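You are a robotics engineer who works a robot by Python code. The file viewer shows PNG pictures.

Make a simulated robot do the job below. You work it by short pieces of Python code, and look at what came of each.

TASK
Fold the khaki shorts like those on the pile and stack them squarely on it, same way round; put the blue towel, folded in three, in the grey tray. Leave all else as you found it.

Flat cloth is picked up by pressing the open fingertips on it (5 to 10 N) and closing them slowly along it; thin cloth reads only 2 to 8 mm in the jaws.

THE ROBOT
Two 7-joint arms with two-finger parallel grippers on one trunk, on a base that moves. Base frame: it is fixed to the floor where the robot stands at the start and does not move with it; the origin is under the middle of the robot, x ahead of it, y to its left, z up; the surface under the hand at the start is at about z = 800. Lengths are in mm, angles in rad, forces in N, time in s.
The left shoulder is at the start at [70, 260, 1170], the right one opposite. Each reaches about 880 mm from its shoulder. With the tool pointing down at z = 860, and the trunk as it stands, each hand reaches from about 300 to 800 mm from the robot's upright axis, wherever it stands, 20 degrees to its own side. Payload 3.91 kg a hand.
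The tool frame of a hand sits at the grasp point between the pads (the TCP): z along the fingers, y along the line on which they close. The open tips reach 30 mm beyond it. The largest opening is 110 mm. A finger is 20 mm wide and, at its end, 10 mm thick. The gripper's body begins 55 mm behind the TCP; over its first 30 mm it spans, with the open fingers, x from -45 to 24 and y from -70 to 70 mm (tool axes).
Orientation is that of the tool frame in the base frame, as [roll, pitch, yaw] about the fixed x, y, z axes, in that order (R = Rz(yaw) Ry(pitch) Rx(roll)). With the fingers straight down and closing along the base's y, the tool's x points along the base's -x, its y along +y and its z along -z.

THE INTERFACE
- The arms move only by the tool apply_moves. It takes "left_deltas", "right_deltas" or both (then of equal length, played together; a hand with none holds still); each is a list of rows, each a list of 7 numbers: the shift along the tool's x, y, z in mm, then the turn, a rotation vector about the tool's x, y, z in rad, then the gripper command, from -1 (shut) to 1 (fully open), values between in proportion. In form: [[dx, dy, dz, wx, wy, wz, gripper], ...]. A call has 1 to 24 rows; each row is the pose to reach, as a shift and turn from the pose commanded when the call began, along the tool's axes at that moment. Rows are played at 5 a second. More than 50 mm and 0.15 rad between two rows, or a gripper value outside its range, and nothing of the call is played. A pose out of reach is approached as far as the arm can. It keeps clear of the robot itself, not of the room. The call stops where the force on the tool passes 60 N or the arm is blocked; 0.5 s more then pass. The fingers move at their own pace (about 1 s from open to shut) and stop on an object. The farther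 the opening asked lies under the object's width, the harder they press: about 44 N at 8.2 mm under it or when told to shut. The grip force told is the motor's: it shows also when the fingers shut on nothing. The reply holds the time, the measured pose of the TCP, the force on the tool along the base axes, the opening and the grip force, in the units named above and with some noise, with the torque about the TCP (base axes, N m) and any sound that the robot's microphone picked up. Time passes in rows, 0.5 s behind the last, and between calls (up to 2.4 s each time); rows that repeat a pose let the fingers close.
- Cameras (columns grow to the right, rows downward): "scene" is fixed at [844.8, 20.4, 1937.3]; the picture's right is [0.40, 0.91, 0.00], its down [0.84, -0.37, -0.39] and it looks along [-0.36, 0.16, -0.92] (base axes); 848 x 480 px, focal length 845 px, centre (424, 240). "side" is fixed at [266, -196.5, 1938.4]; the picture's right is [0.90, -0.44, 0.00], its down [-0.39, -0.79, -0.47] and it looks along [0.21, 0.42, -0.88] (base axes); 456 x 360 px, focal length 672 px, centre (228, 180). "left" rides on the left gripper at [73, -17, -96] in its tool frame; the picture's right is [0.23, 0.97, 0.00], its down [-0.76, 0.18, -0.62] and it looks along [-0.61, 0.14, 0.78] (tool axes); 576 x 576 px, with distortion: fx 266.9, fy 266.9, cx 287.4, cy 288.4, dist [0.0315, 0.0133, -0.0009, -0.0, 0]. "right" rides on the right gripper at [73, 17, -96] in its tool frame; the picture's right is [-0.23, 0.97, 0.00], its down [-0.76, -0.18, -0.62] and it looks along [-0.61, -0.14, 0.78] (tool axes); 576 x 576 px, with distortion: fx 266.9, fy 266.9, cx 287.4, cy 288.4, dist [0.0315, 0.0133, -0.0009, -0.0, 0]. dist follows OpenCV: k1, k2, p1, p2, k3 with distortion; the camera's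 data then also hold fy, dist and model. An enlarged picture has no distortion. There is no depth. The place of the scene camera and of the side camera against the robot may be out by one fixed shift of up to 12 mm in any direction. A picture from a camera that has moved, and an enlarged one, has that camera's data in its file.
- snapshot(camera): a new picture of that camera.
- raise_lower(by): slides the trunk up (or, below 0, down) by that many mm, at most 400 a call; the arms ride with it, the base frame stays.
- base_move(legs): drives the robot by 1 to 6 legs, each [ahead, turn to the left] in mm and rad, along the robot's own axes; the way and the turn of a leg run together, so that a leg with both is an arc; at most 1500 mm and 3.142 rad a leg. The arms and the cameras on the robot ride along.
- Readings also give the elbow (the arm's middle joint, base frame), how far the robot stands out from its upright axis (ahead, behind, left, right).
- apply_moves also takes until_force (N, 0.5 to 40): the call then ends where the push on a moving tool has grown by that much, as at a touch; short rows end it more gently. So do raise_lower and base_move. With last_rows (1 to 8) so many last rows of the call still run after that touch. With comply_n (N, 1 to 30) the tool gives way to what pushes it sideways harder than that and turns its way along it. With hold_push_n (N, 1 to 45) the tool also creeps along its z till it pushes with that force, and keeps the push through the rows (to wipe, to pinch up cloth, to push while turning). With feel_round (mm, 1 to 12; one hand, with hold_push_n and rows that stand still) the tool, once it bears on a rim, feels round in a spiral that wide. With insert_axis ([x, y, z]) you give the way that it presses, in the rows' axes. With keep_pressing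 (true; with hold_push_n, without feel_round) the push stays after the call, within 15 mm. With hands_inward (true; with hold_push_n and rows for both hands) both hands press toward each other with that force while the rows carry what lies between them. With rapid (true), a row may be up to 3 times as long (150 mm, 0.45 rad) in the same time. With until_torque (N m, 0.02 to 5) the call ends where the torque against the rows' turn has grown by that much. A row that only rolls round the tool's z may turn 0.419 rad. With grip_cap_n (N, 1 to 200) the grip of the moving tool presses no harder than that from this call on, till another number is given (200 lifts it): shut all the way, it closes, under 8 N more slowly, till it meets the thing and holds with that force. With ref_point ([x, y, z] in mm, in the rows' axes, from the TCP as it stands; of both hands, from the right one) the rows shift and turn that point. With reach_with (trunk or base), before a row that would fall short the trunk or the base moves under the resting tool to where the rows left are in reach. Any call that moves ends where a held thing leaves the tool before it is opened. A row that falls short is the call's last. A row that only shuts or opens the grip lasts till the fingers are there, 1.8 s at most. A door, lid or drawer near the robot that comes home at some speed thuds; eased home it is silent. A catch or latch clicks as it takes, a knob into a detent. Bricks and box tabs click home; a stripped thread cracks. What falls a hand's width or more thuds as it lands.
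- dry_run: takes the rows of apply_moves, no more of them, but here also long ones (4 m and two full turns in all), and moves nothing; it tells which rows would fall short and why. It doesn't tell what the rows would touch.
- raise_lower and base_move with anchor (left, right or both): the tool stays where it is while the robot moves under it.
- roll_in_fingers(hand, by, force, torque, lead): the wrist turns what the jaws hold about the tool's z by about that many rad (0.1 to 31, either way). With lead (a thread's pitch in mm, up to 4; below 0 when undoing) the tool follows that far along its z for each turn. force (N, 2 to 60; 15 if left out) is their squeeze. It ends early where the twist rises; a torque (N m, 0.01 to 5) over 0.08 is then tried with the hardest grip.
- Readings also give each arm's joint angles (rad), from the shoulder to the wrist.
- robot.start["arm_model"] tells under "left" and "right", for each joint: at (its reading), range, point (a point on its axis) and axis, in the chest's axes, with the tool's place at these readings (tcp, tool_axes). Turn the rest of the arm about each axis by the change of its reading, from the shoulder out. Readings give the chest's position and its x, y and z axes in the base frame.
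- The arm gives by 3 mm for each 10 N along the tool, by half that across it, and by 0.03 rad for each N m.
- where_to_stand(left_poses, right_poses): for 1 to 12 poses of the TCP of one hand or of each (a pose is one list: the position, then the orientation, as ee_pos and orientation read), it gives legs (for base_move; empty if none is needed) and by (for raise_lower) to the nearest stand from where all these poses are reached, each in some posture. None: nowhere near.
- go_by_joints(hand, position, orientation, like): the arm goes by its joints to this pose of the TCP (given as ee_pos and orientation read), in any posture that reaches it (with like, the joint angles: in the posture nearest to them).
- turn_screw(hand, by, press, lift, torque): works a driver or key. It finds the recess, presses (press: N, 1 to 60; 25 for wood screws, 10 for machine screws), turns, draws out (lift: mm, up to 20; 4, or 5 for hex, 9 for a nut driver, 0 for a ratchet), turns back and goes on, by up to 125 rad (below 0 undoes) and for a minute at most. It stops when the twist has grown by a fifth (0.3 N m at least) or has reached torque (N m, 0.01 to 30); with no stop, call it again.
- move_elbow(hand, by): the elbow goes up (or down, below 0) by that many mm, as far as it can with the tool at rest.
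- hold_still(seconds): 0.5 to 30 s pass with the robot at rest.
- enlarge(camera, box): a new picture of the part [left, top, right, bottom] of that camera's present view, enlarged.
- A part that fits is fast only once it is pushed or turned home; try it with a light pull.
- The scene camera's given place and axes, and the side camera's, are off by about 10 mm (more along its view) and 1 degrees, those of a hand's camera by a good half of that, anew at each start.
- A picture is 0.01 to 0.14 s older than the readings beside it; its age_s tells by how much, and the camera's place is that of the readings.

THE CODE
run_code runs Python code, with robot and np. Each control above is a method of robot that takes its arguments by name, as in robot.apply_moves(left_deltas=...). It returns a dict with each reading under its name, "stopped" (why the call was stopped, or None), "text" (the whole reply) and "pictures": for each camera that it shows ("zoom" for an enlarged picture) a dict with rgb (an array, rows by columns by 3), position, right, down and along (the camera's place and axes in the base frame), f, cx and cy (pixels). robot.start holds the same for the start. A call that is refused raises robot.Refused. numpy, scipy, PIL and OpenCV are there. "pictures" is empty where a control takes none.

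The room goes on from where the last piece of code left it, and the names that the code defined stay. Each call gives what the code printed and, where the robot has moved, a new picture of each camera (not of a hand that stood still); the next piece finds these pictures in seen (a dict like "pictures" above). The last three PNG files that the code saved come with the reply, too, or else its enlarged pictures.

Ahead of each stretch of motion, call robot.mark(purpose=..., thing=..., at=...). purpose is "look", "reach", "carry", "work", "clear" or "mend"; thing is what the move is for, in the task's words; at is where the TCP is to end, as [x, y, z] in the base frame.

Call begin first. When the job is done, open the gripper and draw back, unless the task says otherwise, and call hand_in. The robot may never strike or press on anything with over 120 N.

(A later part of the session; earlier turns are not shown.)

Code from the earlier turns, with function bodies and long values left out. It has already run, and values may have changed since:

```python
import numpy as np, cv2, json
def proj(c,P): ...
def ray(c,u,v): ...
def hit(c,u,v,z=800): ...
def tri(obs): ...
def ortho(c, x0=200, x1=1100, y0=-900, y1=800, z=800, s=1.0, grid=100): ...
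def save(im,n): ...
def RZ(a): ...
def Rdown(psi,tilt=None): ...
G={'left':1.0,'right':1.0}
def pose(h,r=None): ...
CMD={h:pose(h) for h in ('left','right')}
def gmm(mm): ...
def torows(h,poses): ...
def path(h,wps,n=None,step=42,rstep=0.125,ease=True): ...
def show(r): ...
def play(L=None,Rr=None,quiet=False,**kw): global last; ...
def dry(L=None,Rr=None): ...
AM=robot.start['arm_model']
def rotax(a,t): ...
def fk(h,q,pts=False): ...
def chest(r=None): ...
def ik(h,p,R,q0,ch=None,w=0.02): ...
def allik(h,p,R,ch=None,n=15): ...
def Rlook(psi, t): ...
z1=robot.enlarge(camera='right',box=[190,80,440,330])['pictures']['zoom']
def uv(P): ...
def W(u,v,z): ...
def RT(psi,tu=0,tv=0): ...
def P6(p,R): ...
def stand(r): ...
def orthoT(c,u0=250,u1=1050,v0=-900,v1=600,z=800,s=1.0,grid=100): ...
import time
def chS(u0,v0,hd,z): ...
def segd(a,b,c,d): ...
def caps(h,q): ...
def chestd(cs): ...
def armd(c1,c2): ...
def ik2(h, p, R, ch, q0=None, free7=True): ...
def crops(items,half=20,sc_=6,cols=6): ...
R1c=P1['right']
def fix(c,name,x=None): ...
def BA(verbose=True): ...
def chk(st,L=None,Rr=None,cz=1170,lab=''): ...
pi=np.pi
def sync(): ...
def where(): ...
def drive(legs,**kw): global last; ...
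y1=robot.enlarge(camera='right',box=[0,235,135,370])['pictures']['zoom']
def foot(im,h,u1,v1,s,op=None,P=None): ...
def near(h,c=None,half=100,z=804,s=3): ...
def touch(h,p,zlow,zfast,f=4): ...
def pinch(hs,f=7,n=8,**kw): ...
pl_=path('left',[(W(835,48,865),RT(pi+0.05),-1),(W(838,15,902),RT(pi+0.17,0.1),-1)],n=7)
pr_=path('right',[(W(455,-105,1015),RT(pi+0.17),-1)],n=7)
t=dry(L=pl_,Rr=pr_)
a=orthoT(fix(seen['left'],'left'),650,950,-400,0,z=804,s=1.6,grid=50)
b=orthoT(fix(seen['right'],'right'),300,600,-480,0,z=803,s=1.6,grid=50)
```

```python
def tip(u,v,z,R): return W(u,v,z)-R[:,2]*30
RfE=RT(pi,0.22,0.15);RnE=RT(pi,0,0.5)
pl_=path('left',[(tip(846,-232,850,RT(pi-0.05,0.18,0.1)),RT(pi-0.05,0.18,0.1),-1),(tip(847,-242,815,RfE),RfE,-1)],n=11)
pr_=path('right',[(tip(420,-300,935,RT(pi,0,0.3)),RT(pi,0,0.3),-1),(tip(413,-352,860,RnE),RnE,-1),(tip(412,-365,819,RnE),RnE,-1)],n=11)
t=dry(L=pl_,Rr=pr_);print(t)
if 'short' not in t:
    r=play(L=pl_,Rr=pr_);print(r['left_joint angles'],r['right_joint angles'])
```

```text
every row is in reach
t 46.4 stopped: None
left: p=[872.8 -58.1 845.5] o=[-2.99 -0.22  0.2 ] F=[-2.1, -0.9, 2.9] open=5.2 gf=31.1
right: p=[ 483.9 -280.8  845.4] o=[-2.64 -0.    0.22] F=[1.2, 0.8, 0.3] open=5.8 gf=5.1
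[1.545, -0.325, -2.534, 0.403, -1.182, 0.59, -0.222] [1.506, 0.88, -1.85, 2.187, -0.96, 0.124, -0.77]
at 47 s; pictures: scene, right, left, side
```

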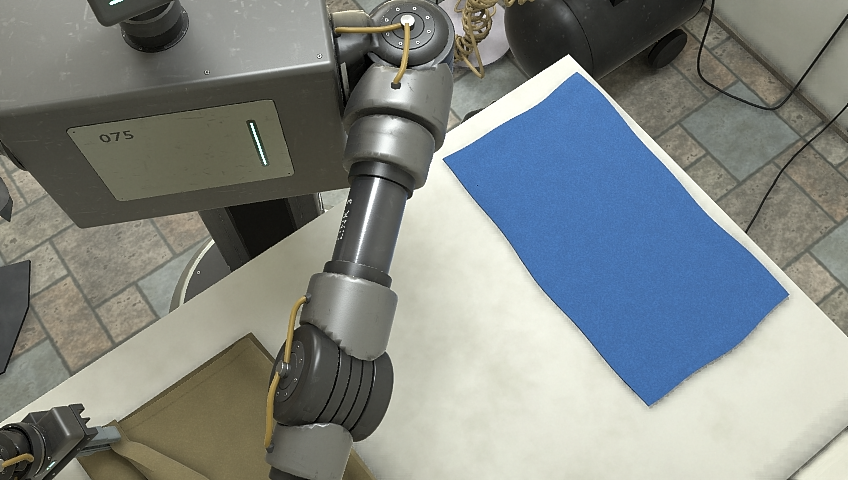

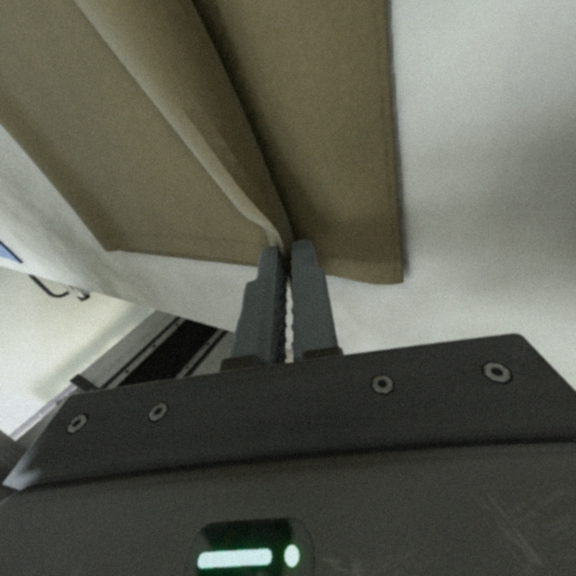

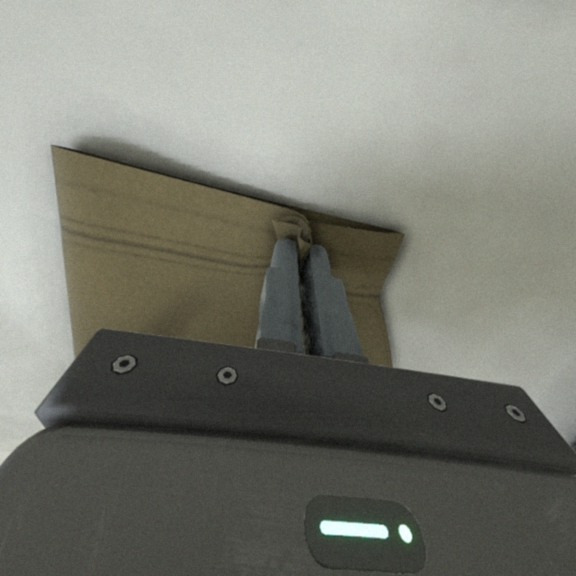

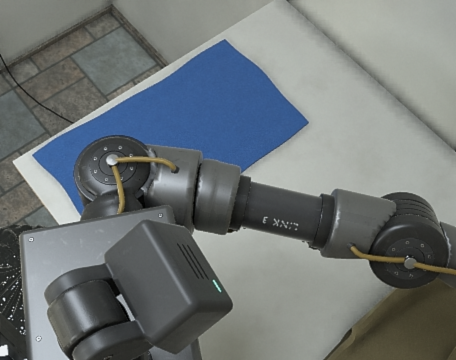

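```python
def views(names,u0,u1,v0,v1,z=806,s=1.5,pics=None,grid=50):
    pics=pics or {}
    out=[]
    for n in names:
        c=pics.get(n) or robot.snapshot(camera=n)['pictures'][n]
        im=orthoT(fix(c,n),u0,u1,v0,v1,z=z,s=s,grid=grid)
        if n in('left','right'): foot(im,n,u1,v1,s)
        out.append(im)
    return np.hstack(out)
save(views(['scene','right'],330,680,-480,-50),'a.png');save(views(['left','side'],600,920,-400,-50),'b.png')
```

```text
at 47 s; pictures: a.png, b.png
```

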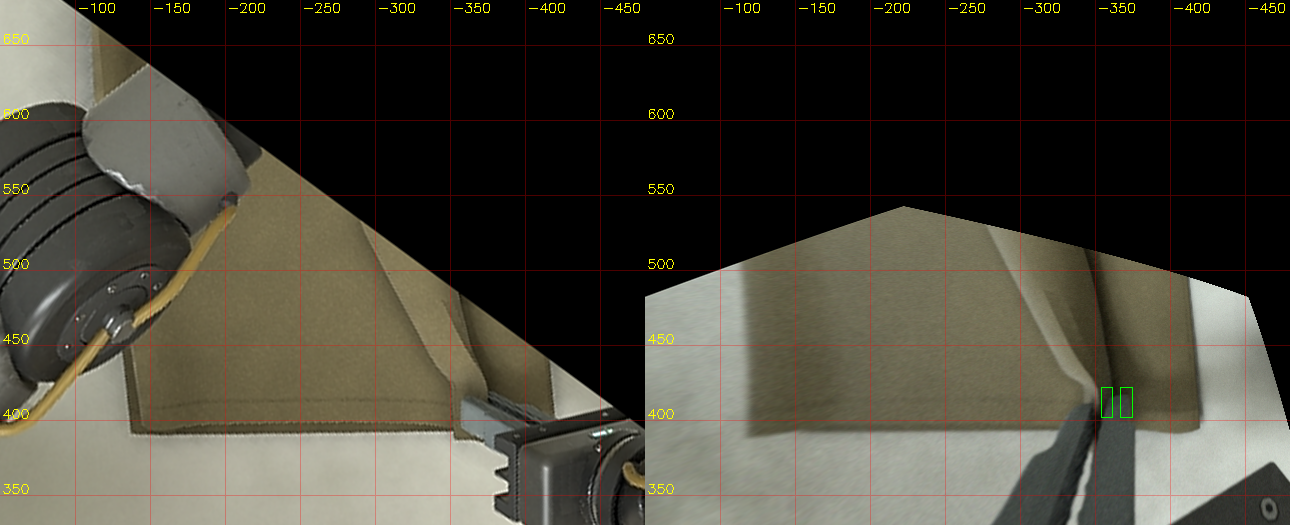

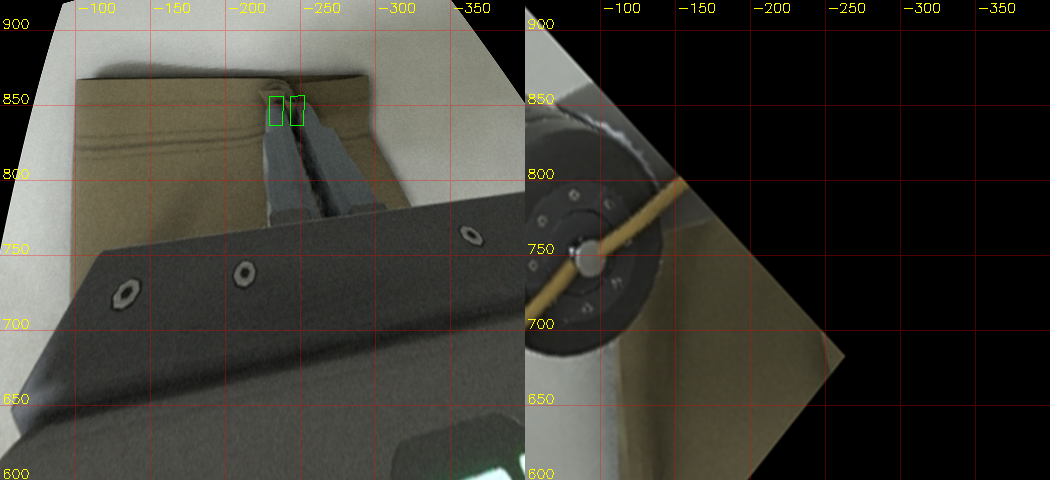

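```python
robot.mark(purpose='clear',thing='khaki shorts',at=W(412,-385,870).tolist())
Rf2=RT(pi,0.28,0.0);Rn2=RT(pi,0,0.3)
pl_=path('left',[(tip(847,-243,819,RT(pi,0.24,0.1)),RT(pi,0.24,0.1),gmm(30)),(tip(847,-250,832,Rf2),Rf2,gmm(60))],n=5,ease=False)
pr_=path('right',[(tip(412,-367,825,RT(pi,0,0.45)),RT(pi,0,0.45),gmm(30)),(tip(412,-378,842,Rn2),Rn2,gmm(60))],n=5,ease=False)
t=dry(L=pl_,Rr=pr_);print(t)
if 'short' not in t:
    r=play(L=pl_,Rr=pr_)
```

```text
every row is in reach
t 48.0 stopped: None
left: p=[872.9 -61.9 861.1] o=[-3.14 -0.28  0.21] F=[-0.3, 0.3, -0.3] open=60.0 gf=0.2
right: p=[ 486.4 -288.4  871.3] o=[-2.84 -0.    0.22] F=[0.2, 0.0, -0.4] open=60.0 gf=0.1
at 48 s; pictures: scene, right, left, side
```

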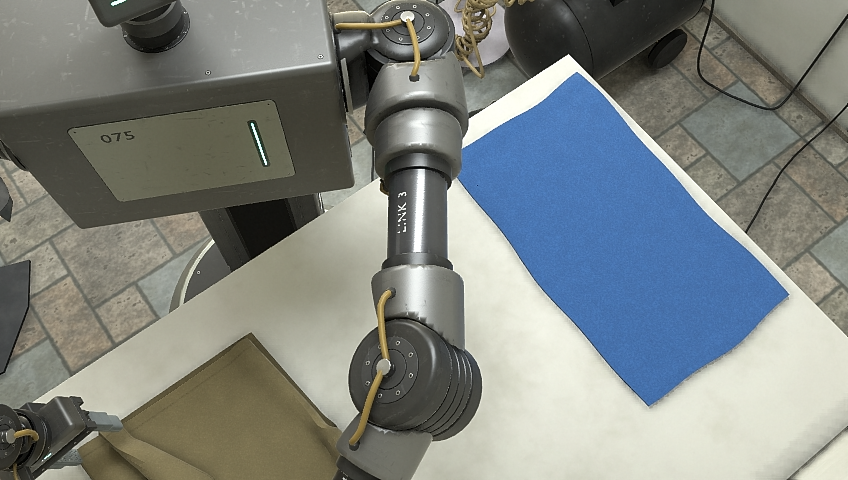

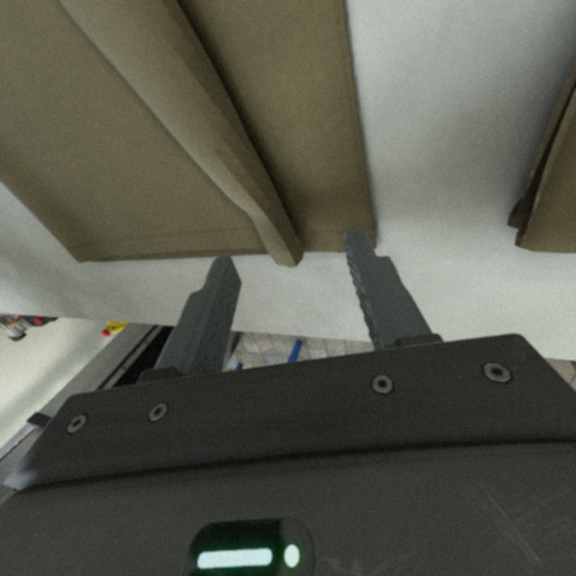

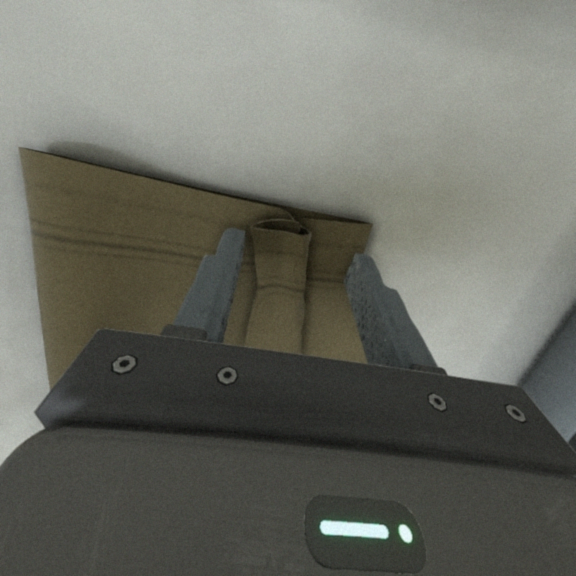

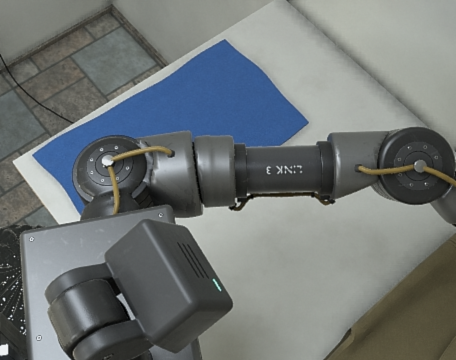

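```python
P4=dict(seen)
save(views(['scene','right'],330,680,-480,-50,z=810,pics=seen),'a.png');save(views(['left','side'],600,920,-400,-50,z=810,pics=seen),'b.png')
q1=robot.enlarge(camera='scene',box=[60,380,260,480])['pictures']['zoom']
q2=robot.enlarge(camera='right',box=[40,0,340,290])['pictures']['zoom']
q3=robot.enlarge(camera='left',box=[210,190,380,360])['pictures']['zoom']
save(np.vstack([np.pad(q1['rgb'],((0,0),(0,1152-q1['rgb'].shape[1]),(0,0))),np.hstack([q2['rgb'],q3['rgb']])]),'c.png')
```

```text
at 48 s; pictures: a.png, b.png, c.png
```

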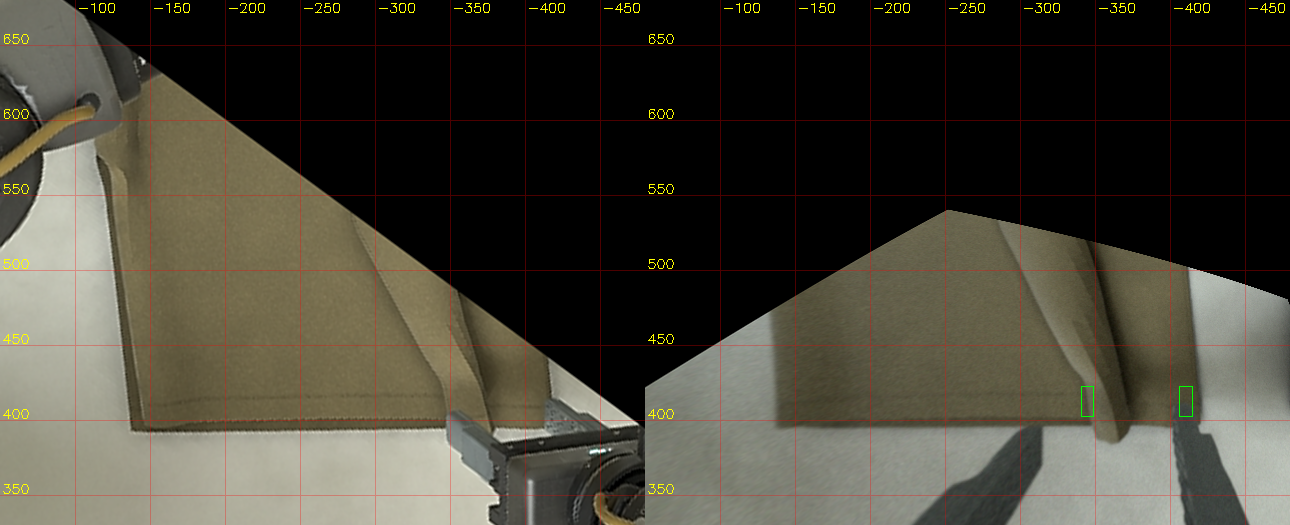

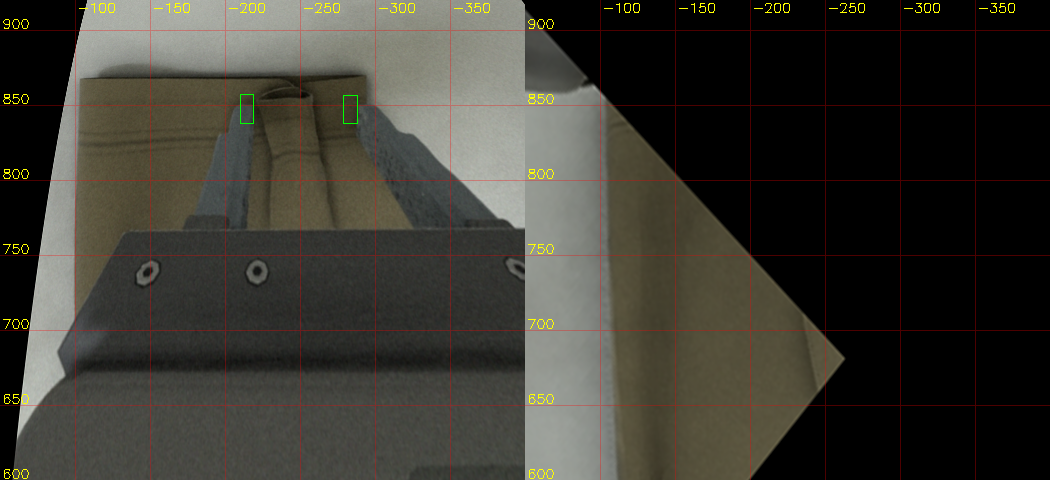

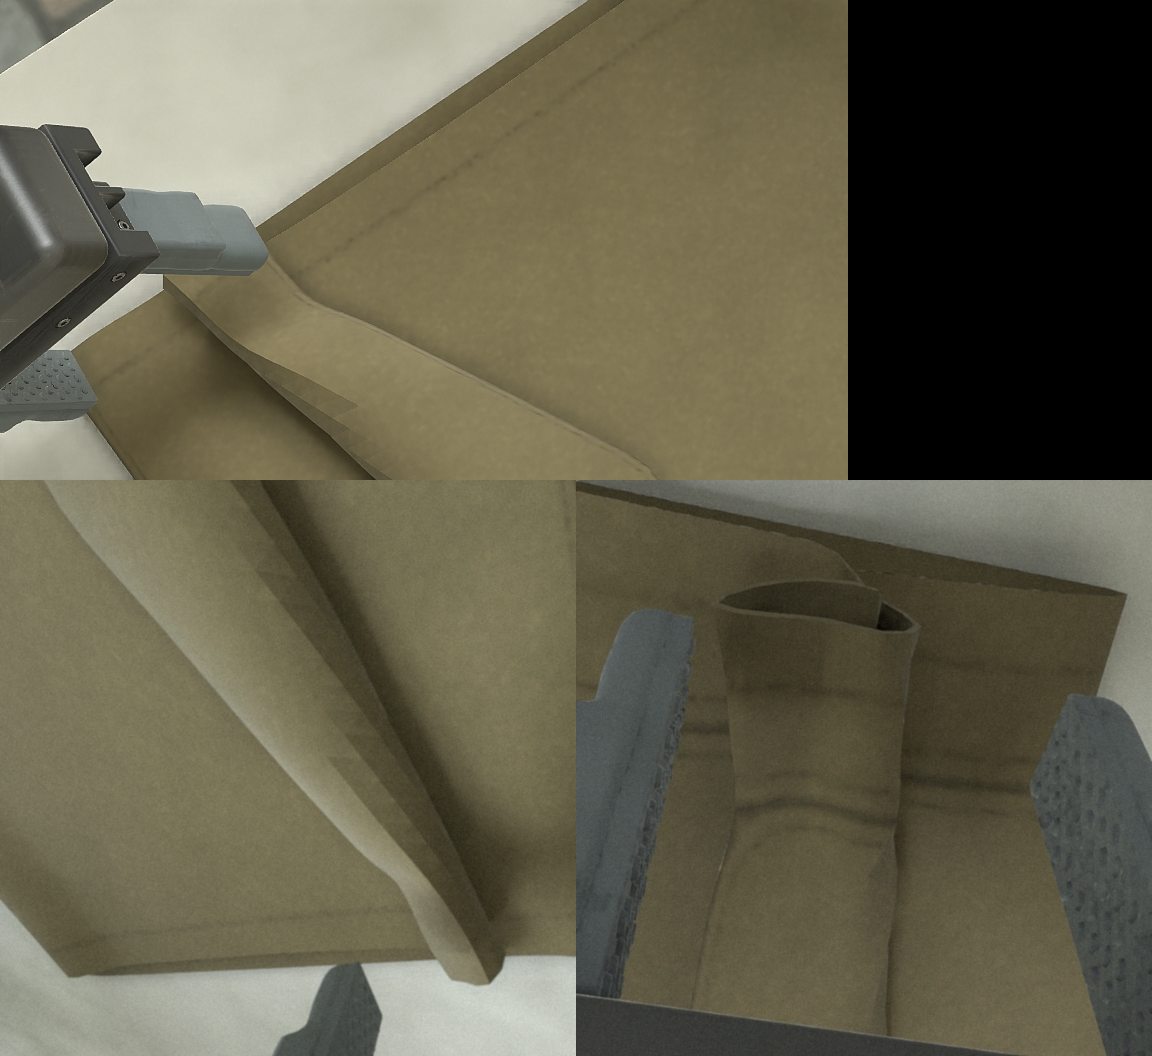

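```python
robot.mark(purpose='mend',thing='khaki shorts',at=W(600,-228,840).tolist())
Rk=RT(pi/2+0.25)
pl_=path('left',[(W(820,-215,915),RT(pi+0.2,0.25),gmm(70)),(W(650,40,960),RT(1.5*pi),gmm(70))],n=15)
pr_=path('right',[(W(440,-360,905),RT(pi-0.3,0,0.1),gmm(80)),(W(570,-255,900),RT(pi/2+0.5),1),(W(603,-226,868),Rk,1)],n=15)
t=dry(L=pl_,Rr=pr_);print(len(pl_),len(pr_),t)
if 'short' not in t:
    r=play(L=pl_,Rr=pr_);print(r['left_joint angles'],r['right_joint angles'])
    save(views(['left','right'],380,900,-450,-50,z=810,s=1.5),'a.png')
```

```text
15 15 every row is in reach
t 51.7 stopped: None
left: p=[626.  180.2 959.6] o=[3.14 0.   1.78] F=[0.0, -0.1, 0.1] open=69.6 gf=0.0
right: p=[637.8 -90.1 868.2] o=[ 3.14 -0.   -1.1 ] F=[0.2, -0.3, -0.1] open=108.0 gf=0.0
[2.049, 0.733, -2.021, 2.388, -1.237, 0.154, 2.063] [1.709, -0.059, -1.911, 1.628, -1.218, 0.117, 0.972]
at 52 s; pictures: scene, right, left, side, a.png
```

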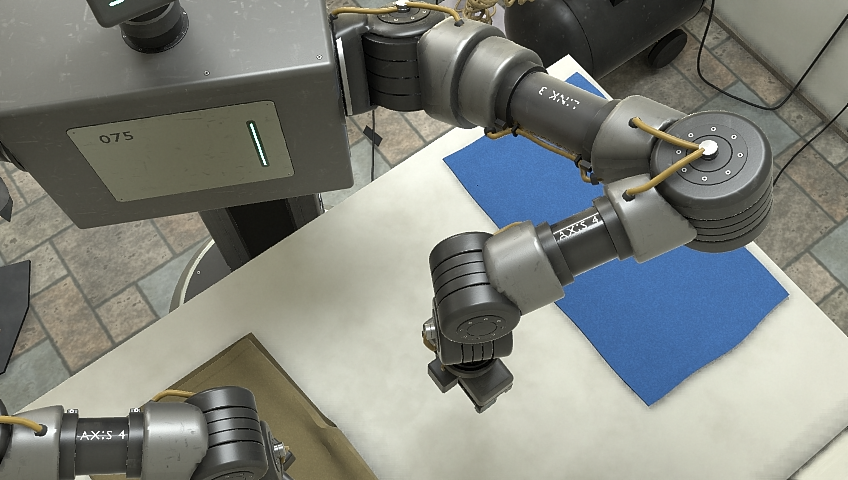

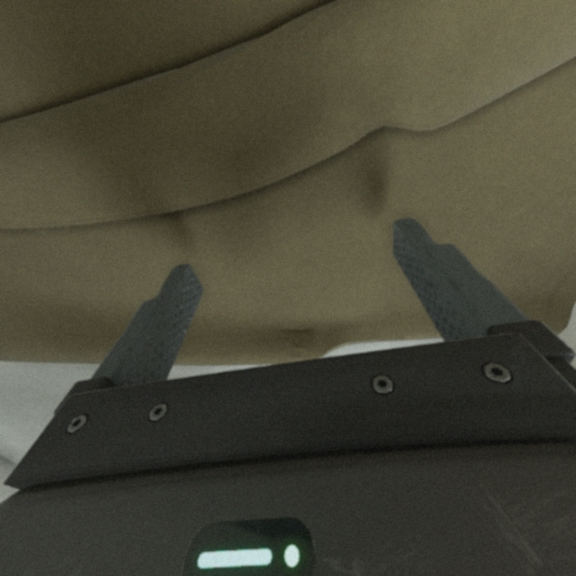

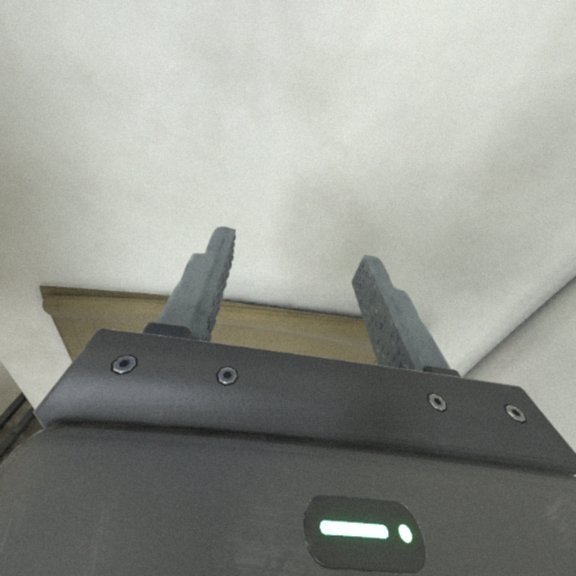

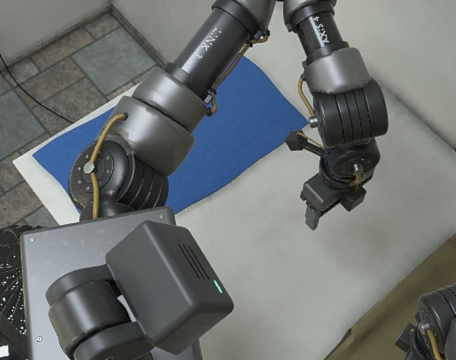

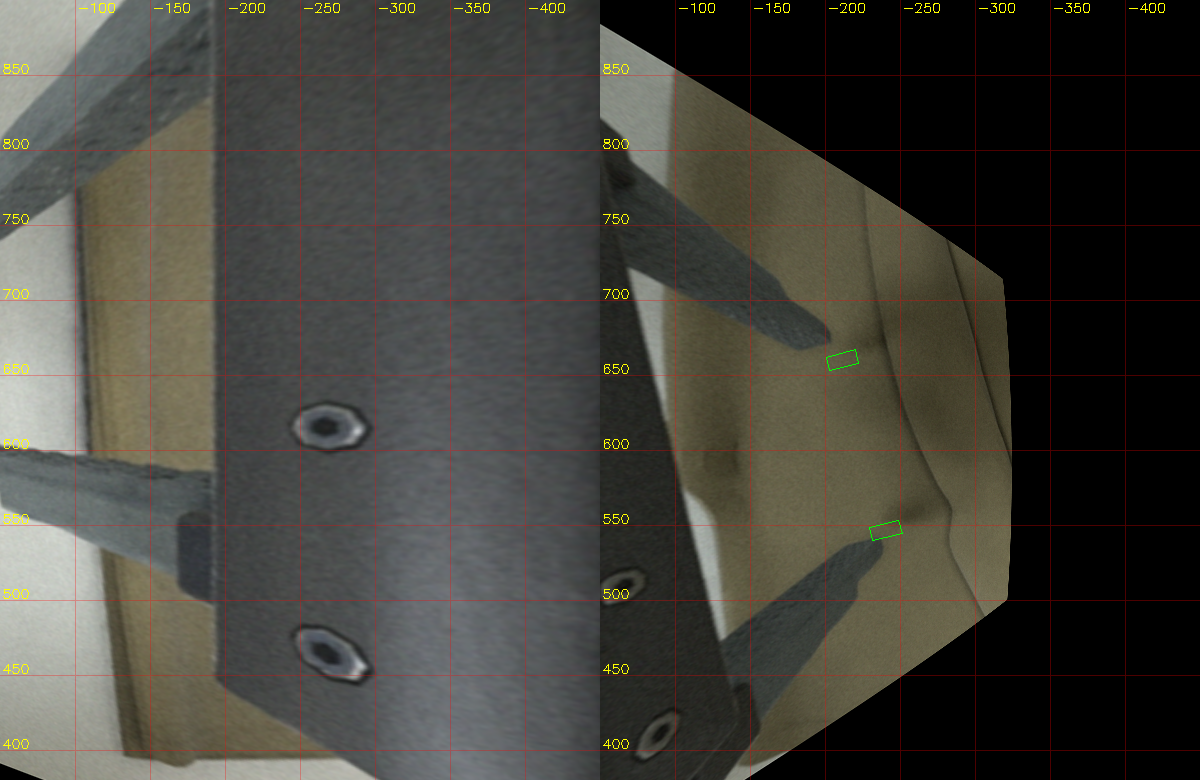

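```python
robot.mark(purpose='mend',thing='khaki shorts',at=W(655,-405,842).tolist())
pr_=path('right',[(W(603,-228,843),Rk,1)],step=14)+[(W(603+0.287*d,-228-0.958*d,840),Rk,1) for d in np.arange(4,101,12)]
r=play(Rr=pr_)
save(views(['scene','right'],380,900,-450,-50,z=810,s=1.5),'a.png')
```

```text
t 54.5 stopped: None
left: p=[625.9 179.9 959.8] o=[3.14 0.   1.78] F=[0.2, -0.1, 0.0] open=69.6 gf=0.0
right: p=[ 687.  -179.2  841. ] o=[ 3.14 -0.   -1.11] F=[0.3, 0.0, -0.3] open=108.0 gf=0.0
at 55 s; pictures: scene, right, side, a.png
```

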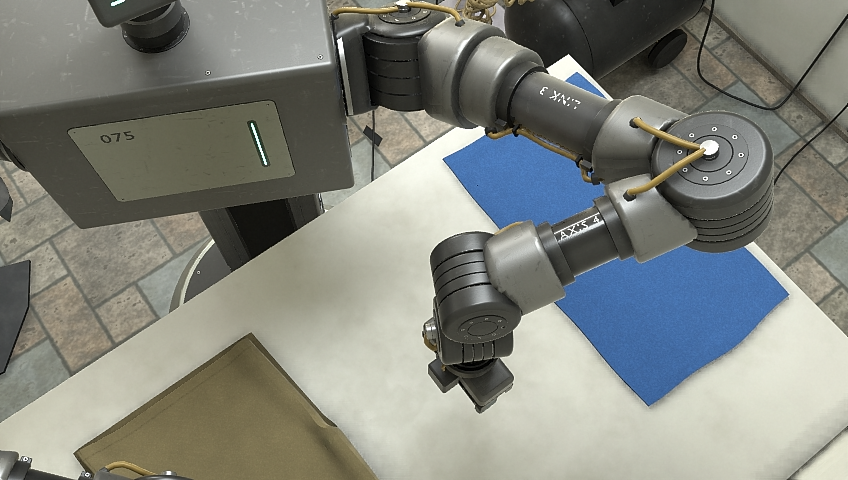

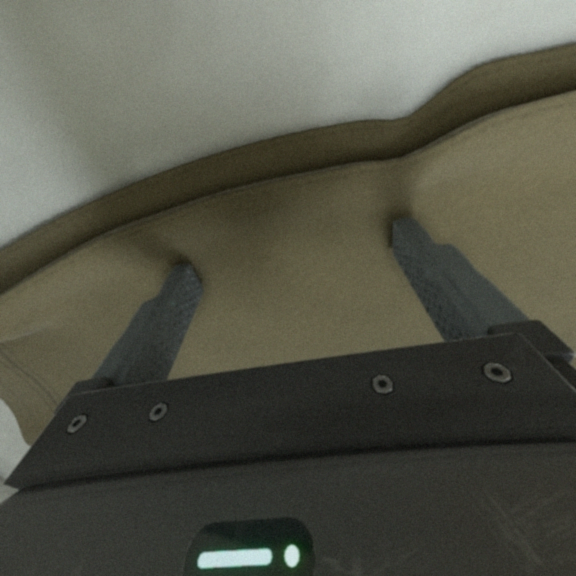

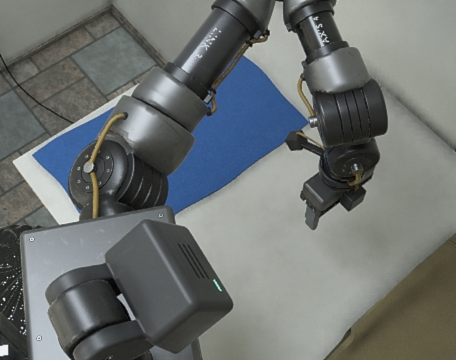

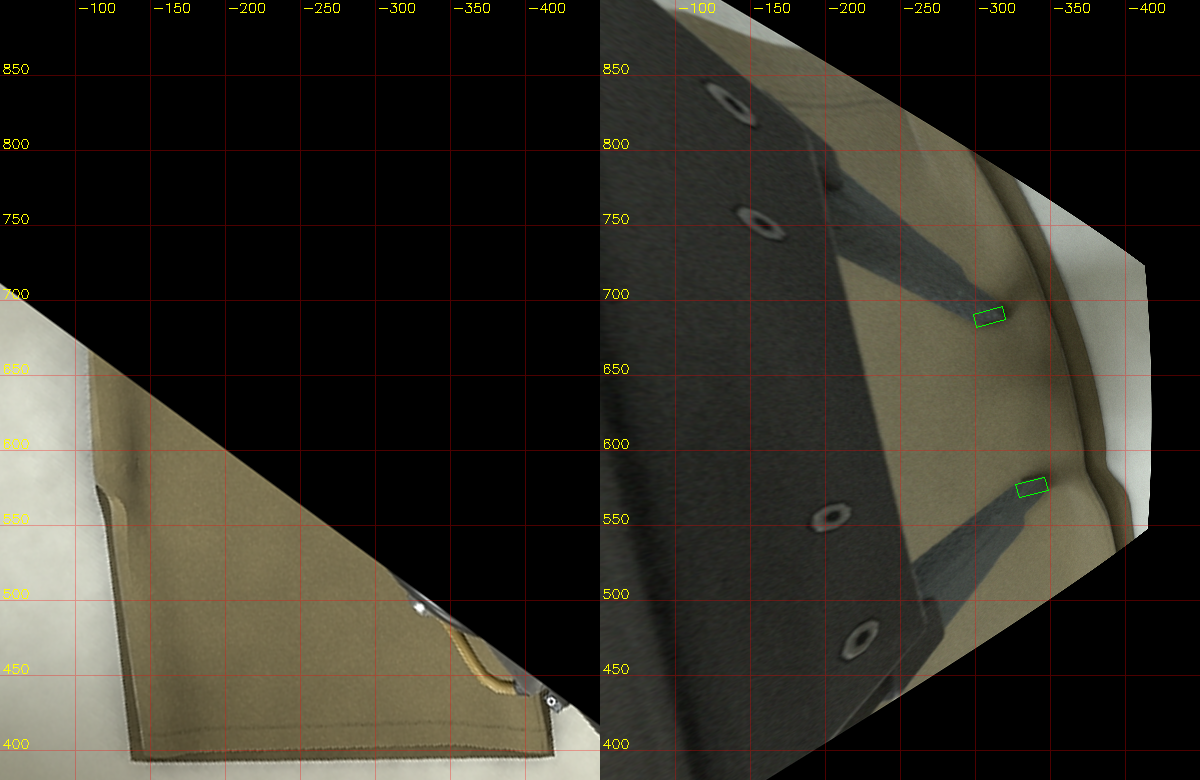

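```python
P5=dict(seen)
f1=fix(z1,'right');fy=fix(y1,'right')
for lab,c,q,zz_ in (('nearL',f1,(38,165),820),('nearL low',f1,(45,149),806),('near mid',f1,(88,320),820),('nearR',f1,(147,484),820),('waistL',f1,(541,70),821.5),('waistL',fy,(424,226),821.5),('waistR',fy,(392,427),820),('band R',f1,(421,377),820),('left mid',f1,(300,111),820),('waist mid',f1,(495,280),821)):
    print(lab,uv(hit(c,*q,zz_)))
save(np.hstack([orthoT(fix(R1c,'right'),340,720,-830,-450,z=820,s=1.8,grid=50),orthoT(fy,340,720,-830,-450,z=820,s=1.8,grid=50)]),'a.png')
q2=robot.enlarge(camera='right',box=[0,270,110,460])['pictures']['zoom'];save(q2['rgb'],'b.png')
```

```text
nearL [ 402.81 -485.7 ]
nearL low [ 405.62 -483.32]
near mid [ 394.67 -587.31]
nearR [ 386.05 -761.5 ]
waistL [ 669.4  -491.16]
waistL [ 667.89 -489.59]
waistR [ 655.44 -688.34]
band R [ 620.5  -687.24]
left mid [ 547.46 -486.78]
waist mid [ 663.77 -612.  ]
at 55 s; pictures: a.png, b.png
```

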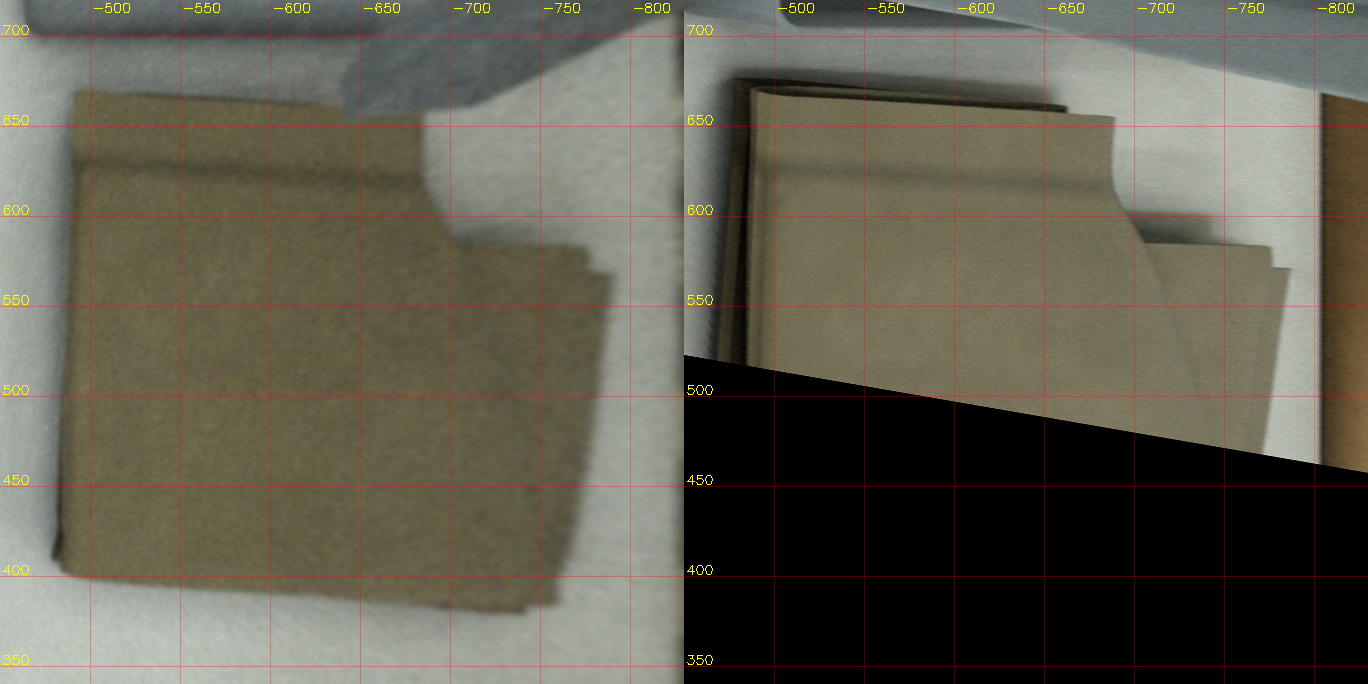

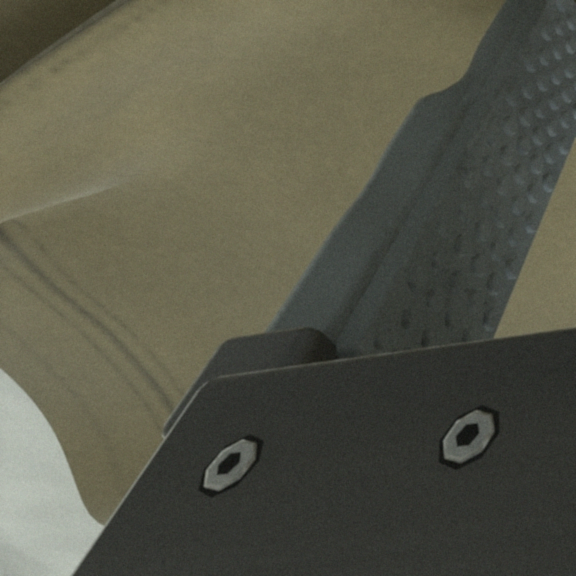

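```python
PA=np.radians(-3.2)
def RP(psi,t): # pile frame orientation, fingers leaning away by t
    return RZ(PA)@RT(psi,t)
def pile(a,b,z):  # a: along from the fold edge, b: to the right from the centre-fold edge
    u=401+a*np.cos(PA)+b*np.sin(PA); v=-481+a*np.sin(PA)-b*np.cos(PA); return W(u,v,z)
def laypose(h,a,z,t):
    R=RP(1.5*pi if h=='left' else 0.5*pi,t); b=33 if h=='left' else 236
    return pile(a,b,z)-R[:,2]*30,R
KEY=[(275,1085,0.6),(150,955,0.7),(25,840,0.85),(-15,880,0.85)]
def score(st,cz=1170,verbose=False):
    ch=chS(*st,cz);worst=9
    for h in('left','right'):
        q=None
        for k in (KEY[0],KEY[2],KEY[3]):
            q,e=ik2(h,*laypose(h,*k),ch)
            rg=np.array(AM[h]['range']);m=np.minimum(q-rg[:,0],rg[:,1]-q)[:6].min();cd=chestd(caps(h,q))
            sc_=min(m-e/20,(cd-40)/200,(q[3]-0.3)/2);worst=min(worst,sc_)
            if verbose: print(h,k,q,round(e,1),round(cd))
            if worst<-0.2 and not verbose: return worst
    return worst
t0=time.time();res=[]
for u0 in (20,70,120):
    for v0 in (-200,-260,-320,-380):
        for hd in (-20,-30,-40,-50,-60):
            res.append((round(score((u0,v0,hd)),2),u0,v0,hd))
res.sort(reverse=True);print(res[:20],time.time()-t0)
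score(res[0][1:],verbose=True)
```

```text
[(np.float64(-0.36), 120, -380, -60), (np.float64(-0.39), 20, -200, -60), (np.float64(-0.44), 20, -320, -60), (np.float64(-0.56), 20, -260, -60), (np.float64(-0.87), 70, -200, -60), (np.float64(-0.91), 20, -260, -50), (np.float64(-0.96), 20, -200, -50), (np.float64(-1.06), 70, -260, -60), (np.float64(-1.14), 20, -320, -50), (np.float64(-1.53), 70, -320, -60), (np.float64(-1.65), 120, -200, -20), (np.float64(-1.66), 20, -380, -50), (np.float64(-1.68), 20, -380, -60), (np.float64(-1.71), 70, -200, -20), (np.float64(-1.9), 20, -320, -40), (np.float64(-1.96), 20, -260, -40), (np.float64(-2.07), 20, -200, -20), (np.float64(-2.11), 20, -380, -40), (np.float64(-2.13), 120, -200, -60), (np.float64(-2.17), 70, -260, -50)] 3.3314573764801025
left (275, 1085, 0.6) [ 2.74  0.51 -2.54  2.48 -1.25  0.15  2.51] 7.9 146
left (25, 840, 0.85) [ 1.76 -0.37 -2.25  2.48 -1.44  0.04  3.8 ] 67.6 36
left (-15, 880, 0.85) [ 1.89 -0.37 -2.03  2.48 -1.44  0.26  3.76] 82.1 29
right (275, 1085, 0.6) [ 2.   -0.37 -1.71  1.01 -0.92  0.2   0.58] 24.8 193
right (25, 840, 0.85) [ 1.1   0.29 -1.51  2.11 -0.81 -0.9   0.23] 0.0 161
right (-15, 880, 0.85) [ 1.36  0.32 -1.69  2.3  -0.86 -0.9   0.58] 0.1 139
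at 55 s; pictures: none, as the robot has not moved
```

```python
def score(st,cz,KEY,verbose=False):
    ch=chS(*st,cz);worst=9
    for h in('left','right'):
        for k in KEY:
            q,e=ik2(h,*laypose(h,*k),ch)
            rg=np.array(AM[h]['range']);m=np.minimum(q-rg[:,0],rg[:,1]-q)[:6].min();cd=chestd(caps(h,q))
            sc_=min(m-e/50,(cd-40)/200,(q[3]-0.3)/2);worst=min(worst,sc_)
            if verbose: print(h,k,q,round(e,1),round(cd))
            if worst<-0.1 and not verbose: return worst
    return worst
t0=time.time()
for te in (0.8,0.6):
  K=[(10,855,te),(275,1085,0.3)];res=[]
  for cz in (1170,1270,1370):
    for u0,v0 in ((0,-300),(0,-380),(60,-300),(60,-380),(60,-460),(120,-380),(120,-460),(120,-540),(-60,-300)):
        for hd in (0,-10,-20,-30,-40,-50):
            res.append((round(float(score((u0,v0,hd),cz,K)),2),u0,v0,hd,cz))
  res.sort(reverse=True);print(te,res[:14],time.time()-t0)
  score(res[0][1:4],res[0][4],K,verbose=True)
```

```text
0.8 [(0.21, 0, -380, -20, 1370), (0.17, 60, -300, -20, 1370), (0.16, 60, -380, -10, 1370), (0.15, 60, -460, 0, 1370), (0.13, 60, -460, -10, 1370), (0.09, 60, -300, -30, 1370), (0.09, 60, -380, -20, 1370), (0.06, 0, -300, -20, 1370), (0.05, 0, -300, -20, 1270), (0.05, 0, -380, -10, 1370), (0.04, 0, -380, -10, 1270), (0.03, 120, -380, -10, 1370), (0.03, 120, -460, 0, 1370), (0.03, 60, -460, -20, 1370)] 9.357550621032715
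left (10, 855, 0.8) [ 0.67  0.1  -1.65  1.66 -0.44 -1.8   0.75] 0.0 140
left (275, 1085, 0.3) [ 1.77 -0.01 -2.08  1.09 -1.15  0.11  1.43] 0.0 258
right (10, 855, 0.8) [ 0.4   0.72 -1.3   1.91  0.24 -0.91 -0.64] 0.1 186
right (275, 1085, 0.3) [ 1.67  0.01 -1.98  0.73 -1.09  0.23  0.53] 0.0 264
0.6 [(0.22, 0, -380, -20, 1370), (0.17, 60, -300, -20, 1370), (0.17, 60, -380, -20, 1370), (0.16, 60, -300, -30, 1370), (0.15, 120, -380, -10, 1370), (0.15, 60, -460, 0, 1370), (0.14, 120, -460, 0, 1370), (0.13, 120, -540, 0, 1370), (0.11, 120, -460, -10, 1370), (0.11, 120, -540, -10, 1370), (0.06, 0, -300, -20, 1370), (0.05, 0, -380, -10, 1370), (0.03, 120, -540, -20, 1370), (-0.0, 60, -460, -10, 1370)] 19.719167470932007
left (10, 855, 0.6) [ 0.55  0.14 -1.42  1.71 -0.23 -1.73  0.33] 0.0 132
left (275, 1085, 0.3) [ 1.77 -0.01 -2.08  1.09 -1.15  0.11  1.43] 0.0 258
right (10, 855, 0.6) [ 0.55  0.7  -1.22  1.9  -0.47 -1.01 -0.08] 0.1 210
right (275, 1085, 0.3) [ 1.67  0.01 -1.98  0.73 -1.09  0.23  0.53] 0.0 264
at 55 s; pictures: none, as the robot has not moved
```

```python
robot.mark(purpose='reach',thing='khaki shorts',at=W(599,-348,838).tolist())
SA=np.radians(0.8)
RgL=RT(1.5*pi+SA);RgR=RT(0.5*pi+SA)
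pl_=path('left',[(W(605,-115,900),RgL,gmm(70)),(W(596,-146,858),RgL,gmm(70))],n=8)
pr_=path('right',[(W(620,-334,862),RT(pi/2+0.15),gmm(90)),(W(599,-348,858),RgR,gmm(70))],n=8)
t=dry(L=pl_+[(W(596,-146,834),RgL,0)],Rr=pr_+[(W(599,-348,834),RgR,0)]);print(len(pl_),len(pr_),t)
if 'short' not in t:
    r=play(L=pl_,Rr=pr_);print(r['left_joint angles'],r['right_joint angles'])
    save(views(['left','right'],380,900,-450,-50,z=808,s=1.5),'a.png')
```

```text
8 8 every row is in reach
t 57.0 stopped: None
left: p=[613.2 -12.8 857.8] o=[ 3.14 -0.01  1.8 ] F=[0.0, -0.4, 0.2] open=69.6 gf=0.0
right: p=[ 659.6 -209.7  858.9] o=[-3.14 -0.   -1.34] F=[0.3, -0.3, 0.4] open=70.0 gf=0.1
[1.742, 0.161, -1.997, 1.998, -1.143, -0.003, 2.281] [1.703, 0.197, -1.967, 1.655, -1.19, 0.093, 0.972]
at 57 s; pictures: scene, right, left, side, a.png
```

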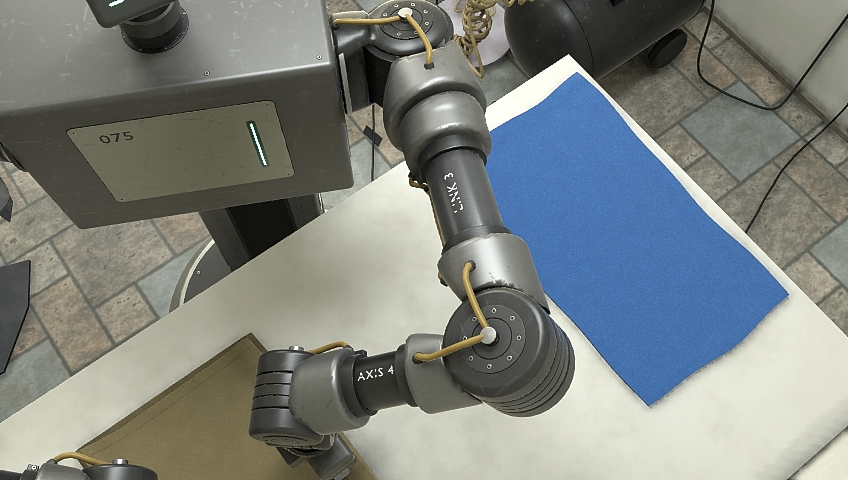

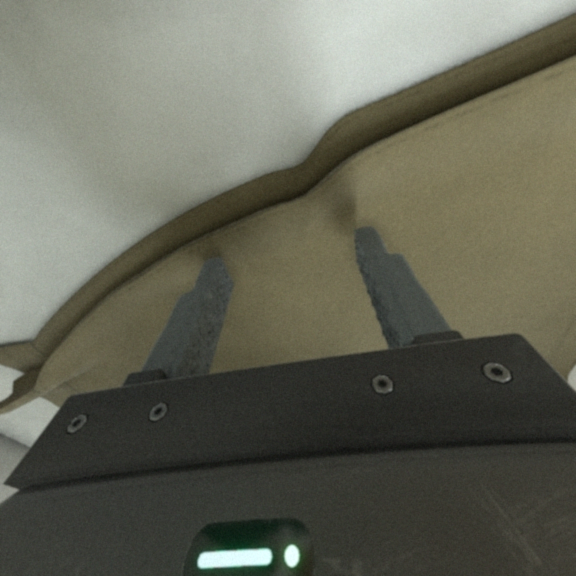

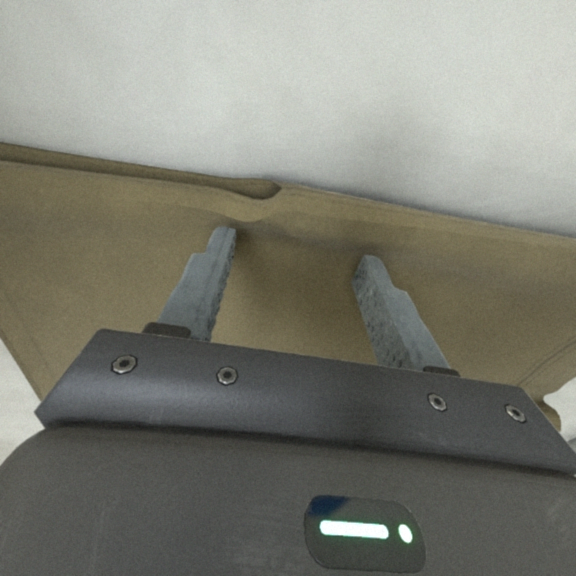

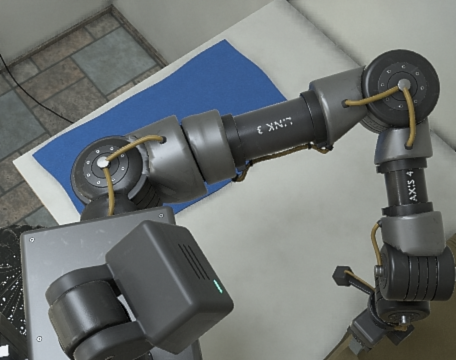

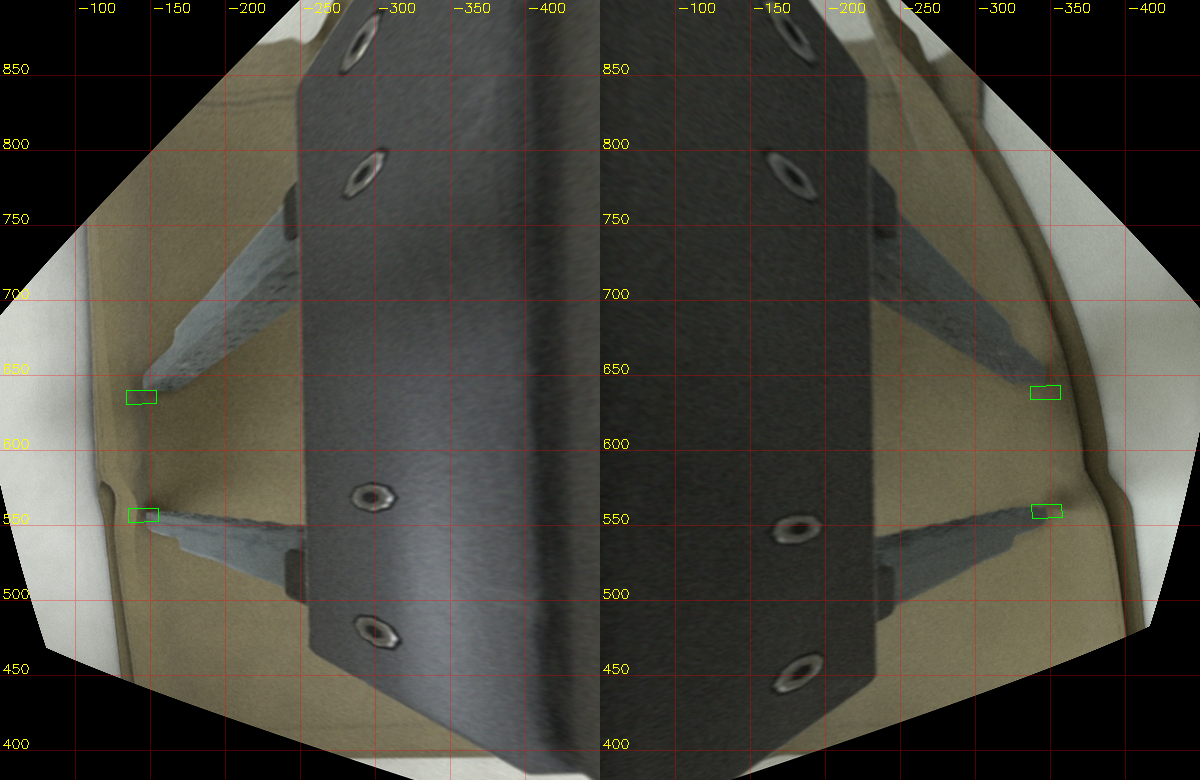

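```python
q1=robot.enlarge(camera='right',box=[0,320,100,440])['pictures']['zoom']
q2=robot.enlarge(camera='left',box=[496,350,576,450])['pictures']['zoom']
save(np.hstack([q1['rgb'],q2['rgb']]),'a.png')
```

```text
at 57 s; pictures: a.png
```

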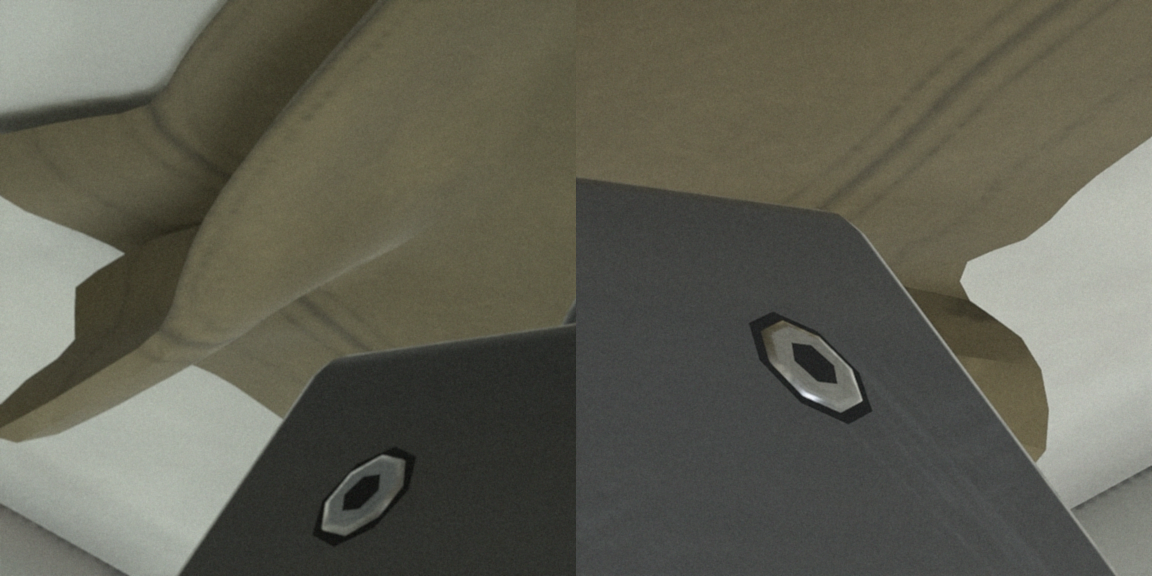

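```python
pl_=path('left',[(W(596,-147,840),RgL,gmm(70))],step=10)
pr_=path('right',[(W(599,-349,840),RgR,gmm(70))],step=10)
r=play(L=pl_,Rr=pr_)
def pinch(hs,f=8,step=7,pre=4,**kw):
    a={}
    for h in hs:
        p,R=CMD[h];g=G[h];w=(g+1)*55
        ws=list(np.linspace(w,15,int(round((w-15)/step))+1)[1:])+[0,0,0]
        a['L' if h=='left' else 'Rr']=[(p,R,g)]*pre+[(p,R,gmm(x)) for x in ws]
    return play(**a,hold_push_n=f,**kw)
r=pinch(['left','right'],f=8)
q1=robot.enlarge(camera='right',box=[200,150,380,330])['pictures']['zoom']
q2=robot.enlarge(camera='left',box=[210,150,390,330])['pictures']['zoom']
save(np.hstack([q1['rgb'],q2['rgb']]),'a.png')
```

```text
t 58.1 stopped: None
left: p=[613.5 -14.2 840.5] o=[ 3.14 -0.    1.8 ] F=[-0.1, -0.3, 0.2] open=69.6 gf=0.0
right: p=[ 660.4 -210.3  840.9] o=[-3.14 -0.   -1.34] F=[0.5, -0.1, 0.1] open=70.0 gf=0.1
t 67.9 stopped: None
left: p=[613.2 -14.4 836. ] o=[3.14 0.   1.81] F=[1.0, -1.7, 7.6] open=6.8 gf=36.8
right: p=[ 659.2 -209.9  835.1] o=[-3.13  0.   -1.34] F=[-0.5, 1.1, 7.4] open=9.0 gf=13.9
at 68 s; pictures: scene, right, left, side, a.png
```

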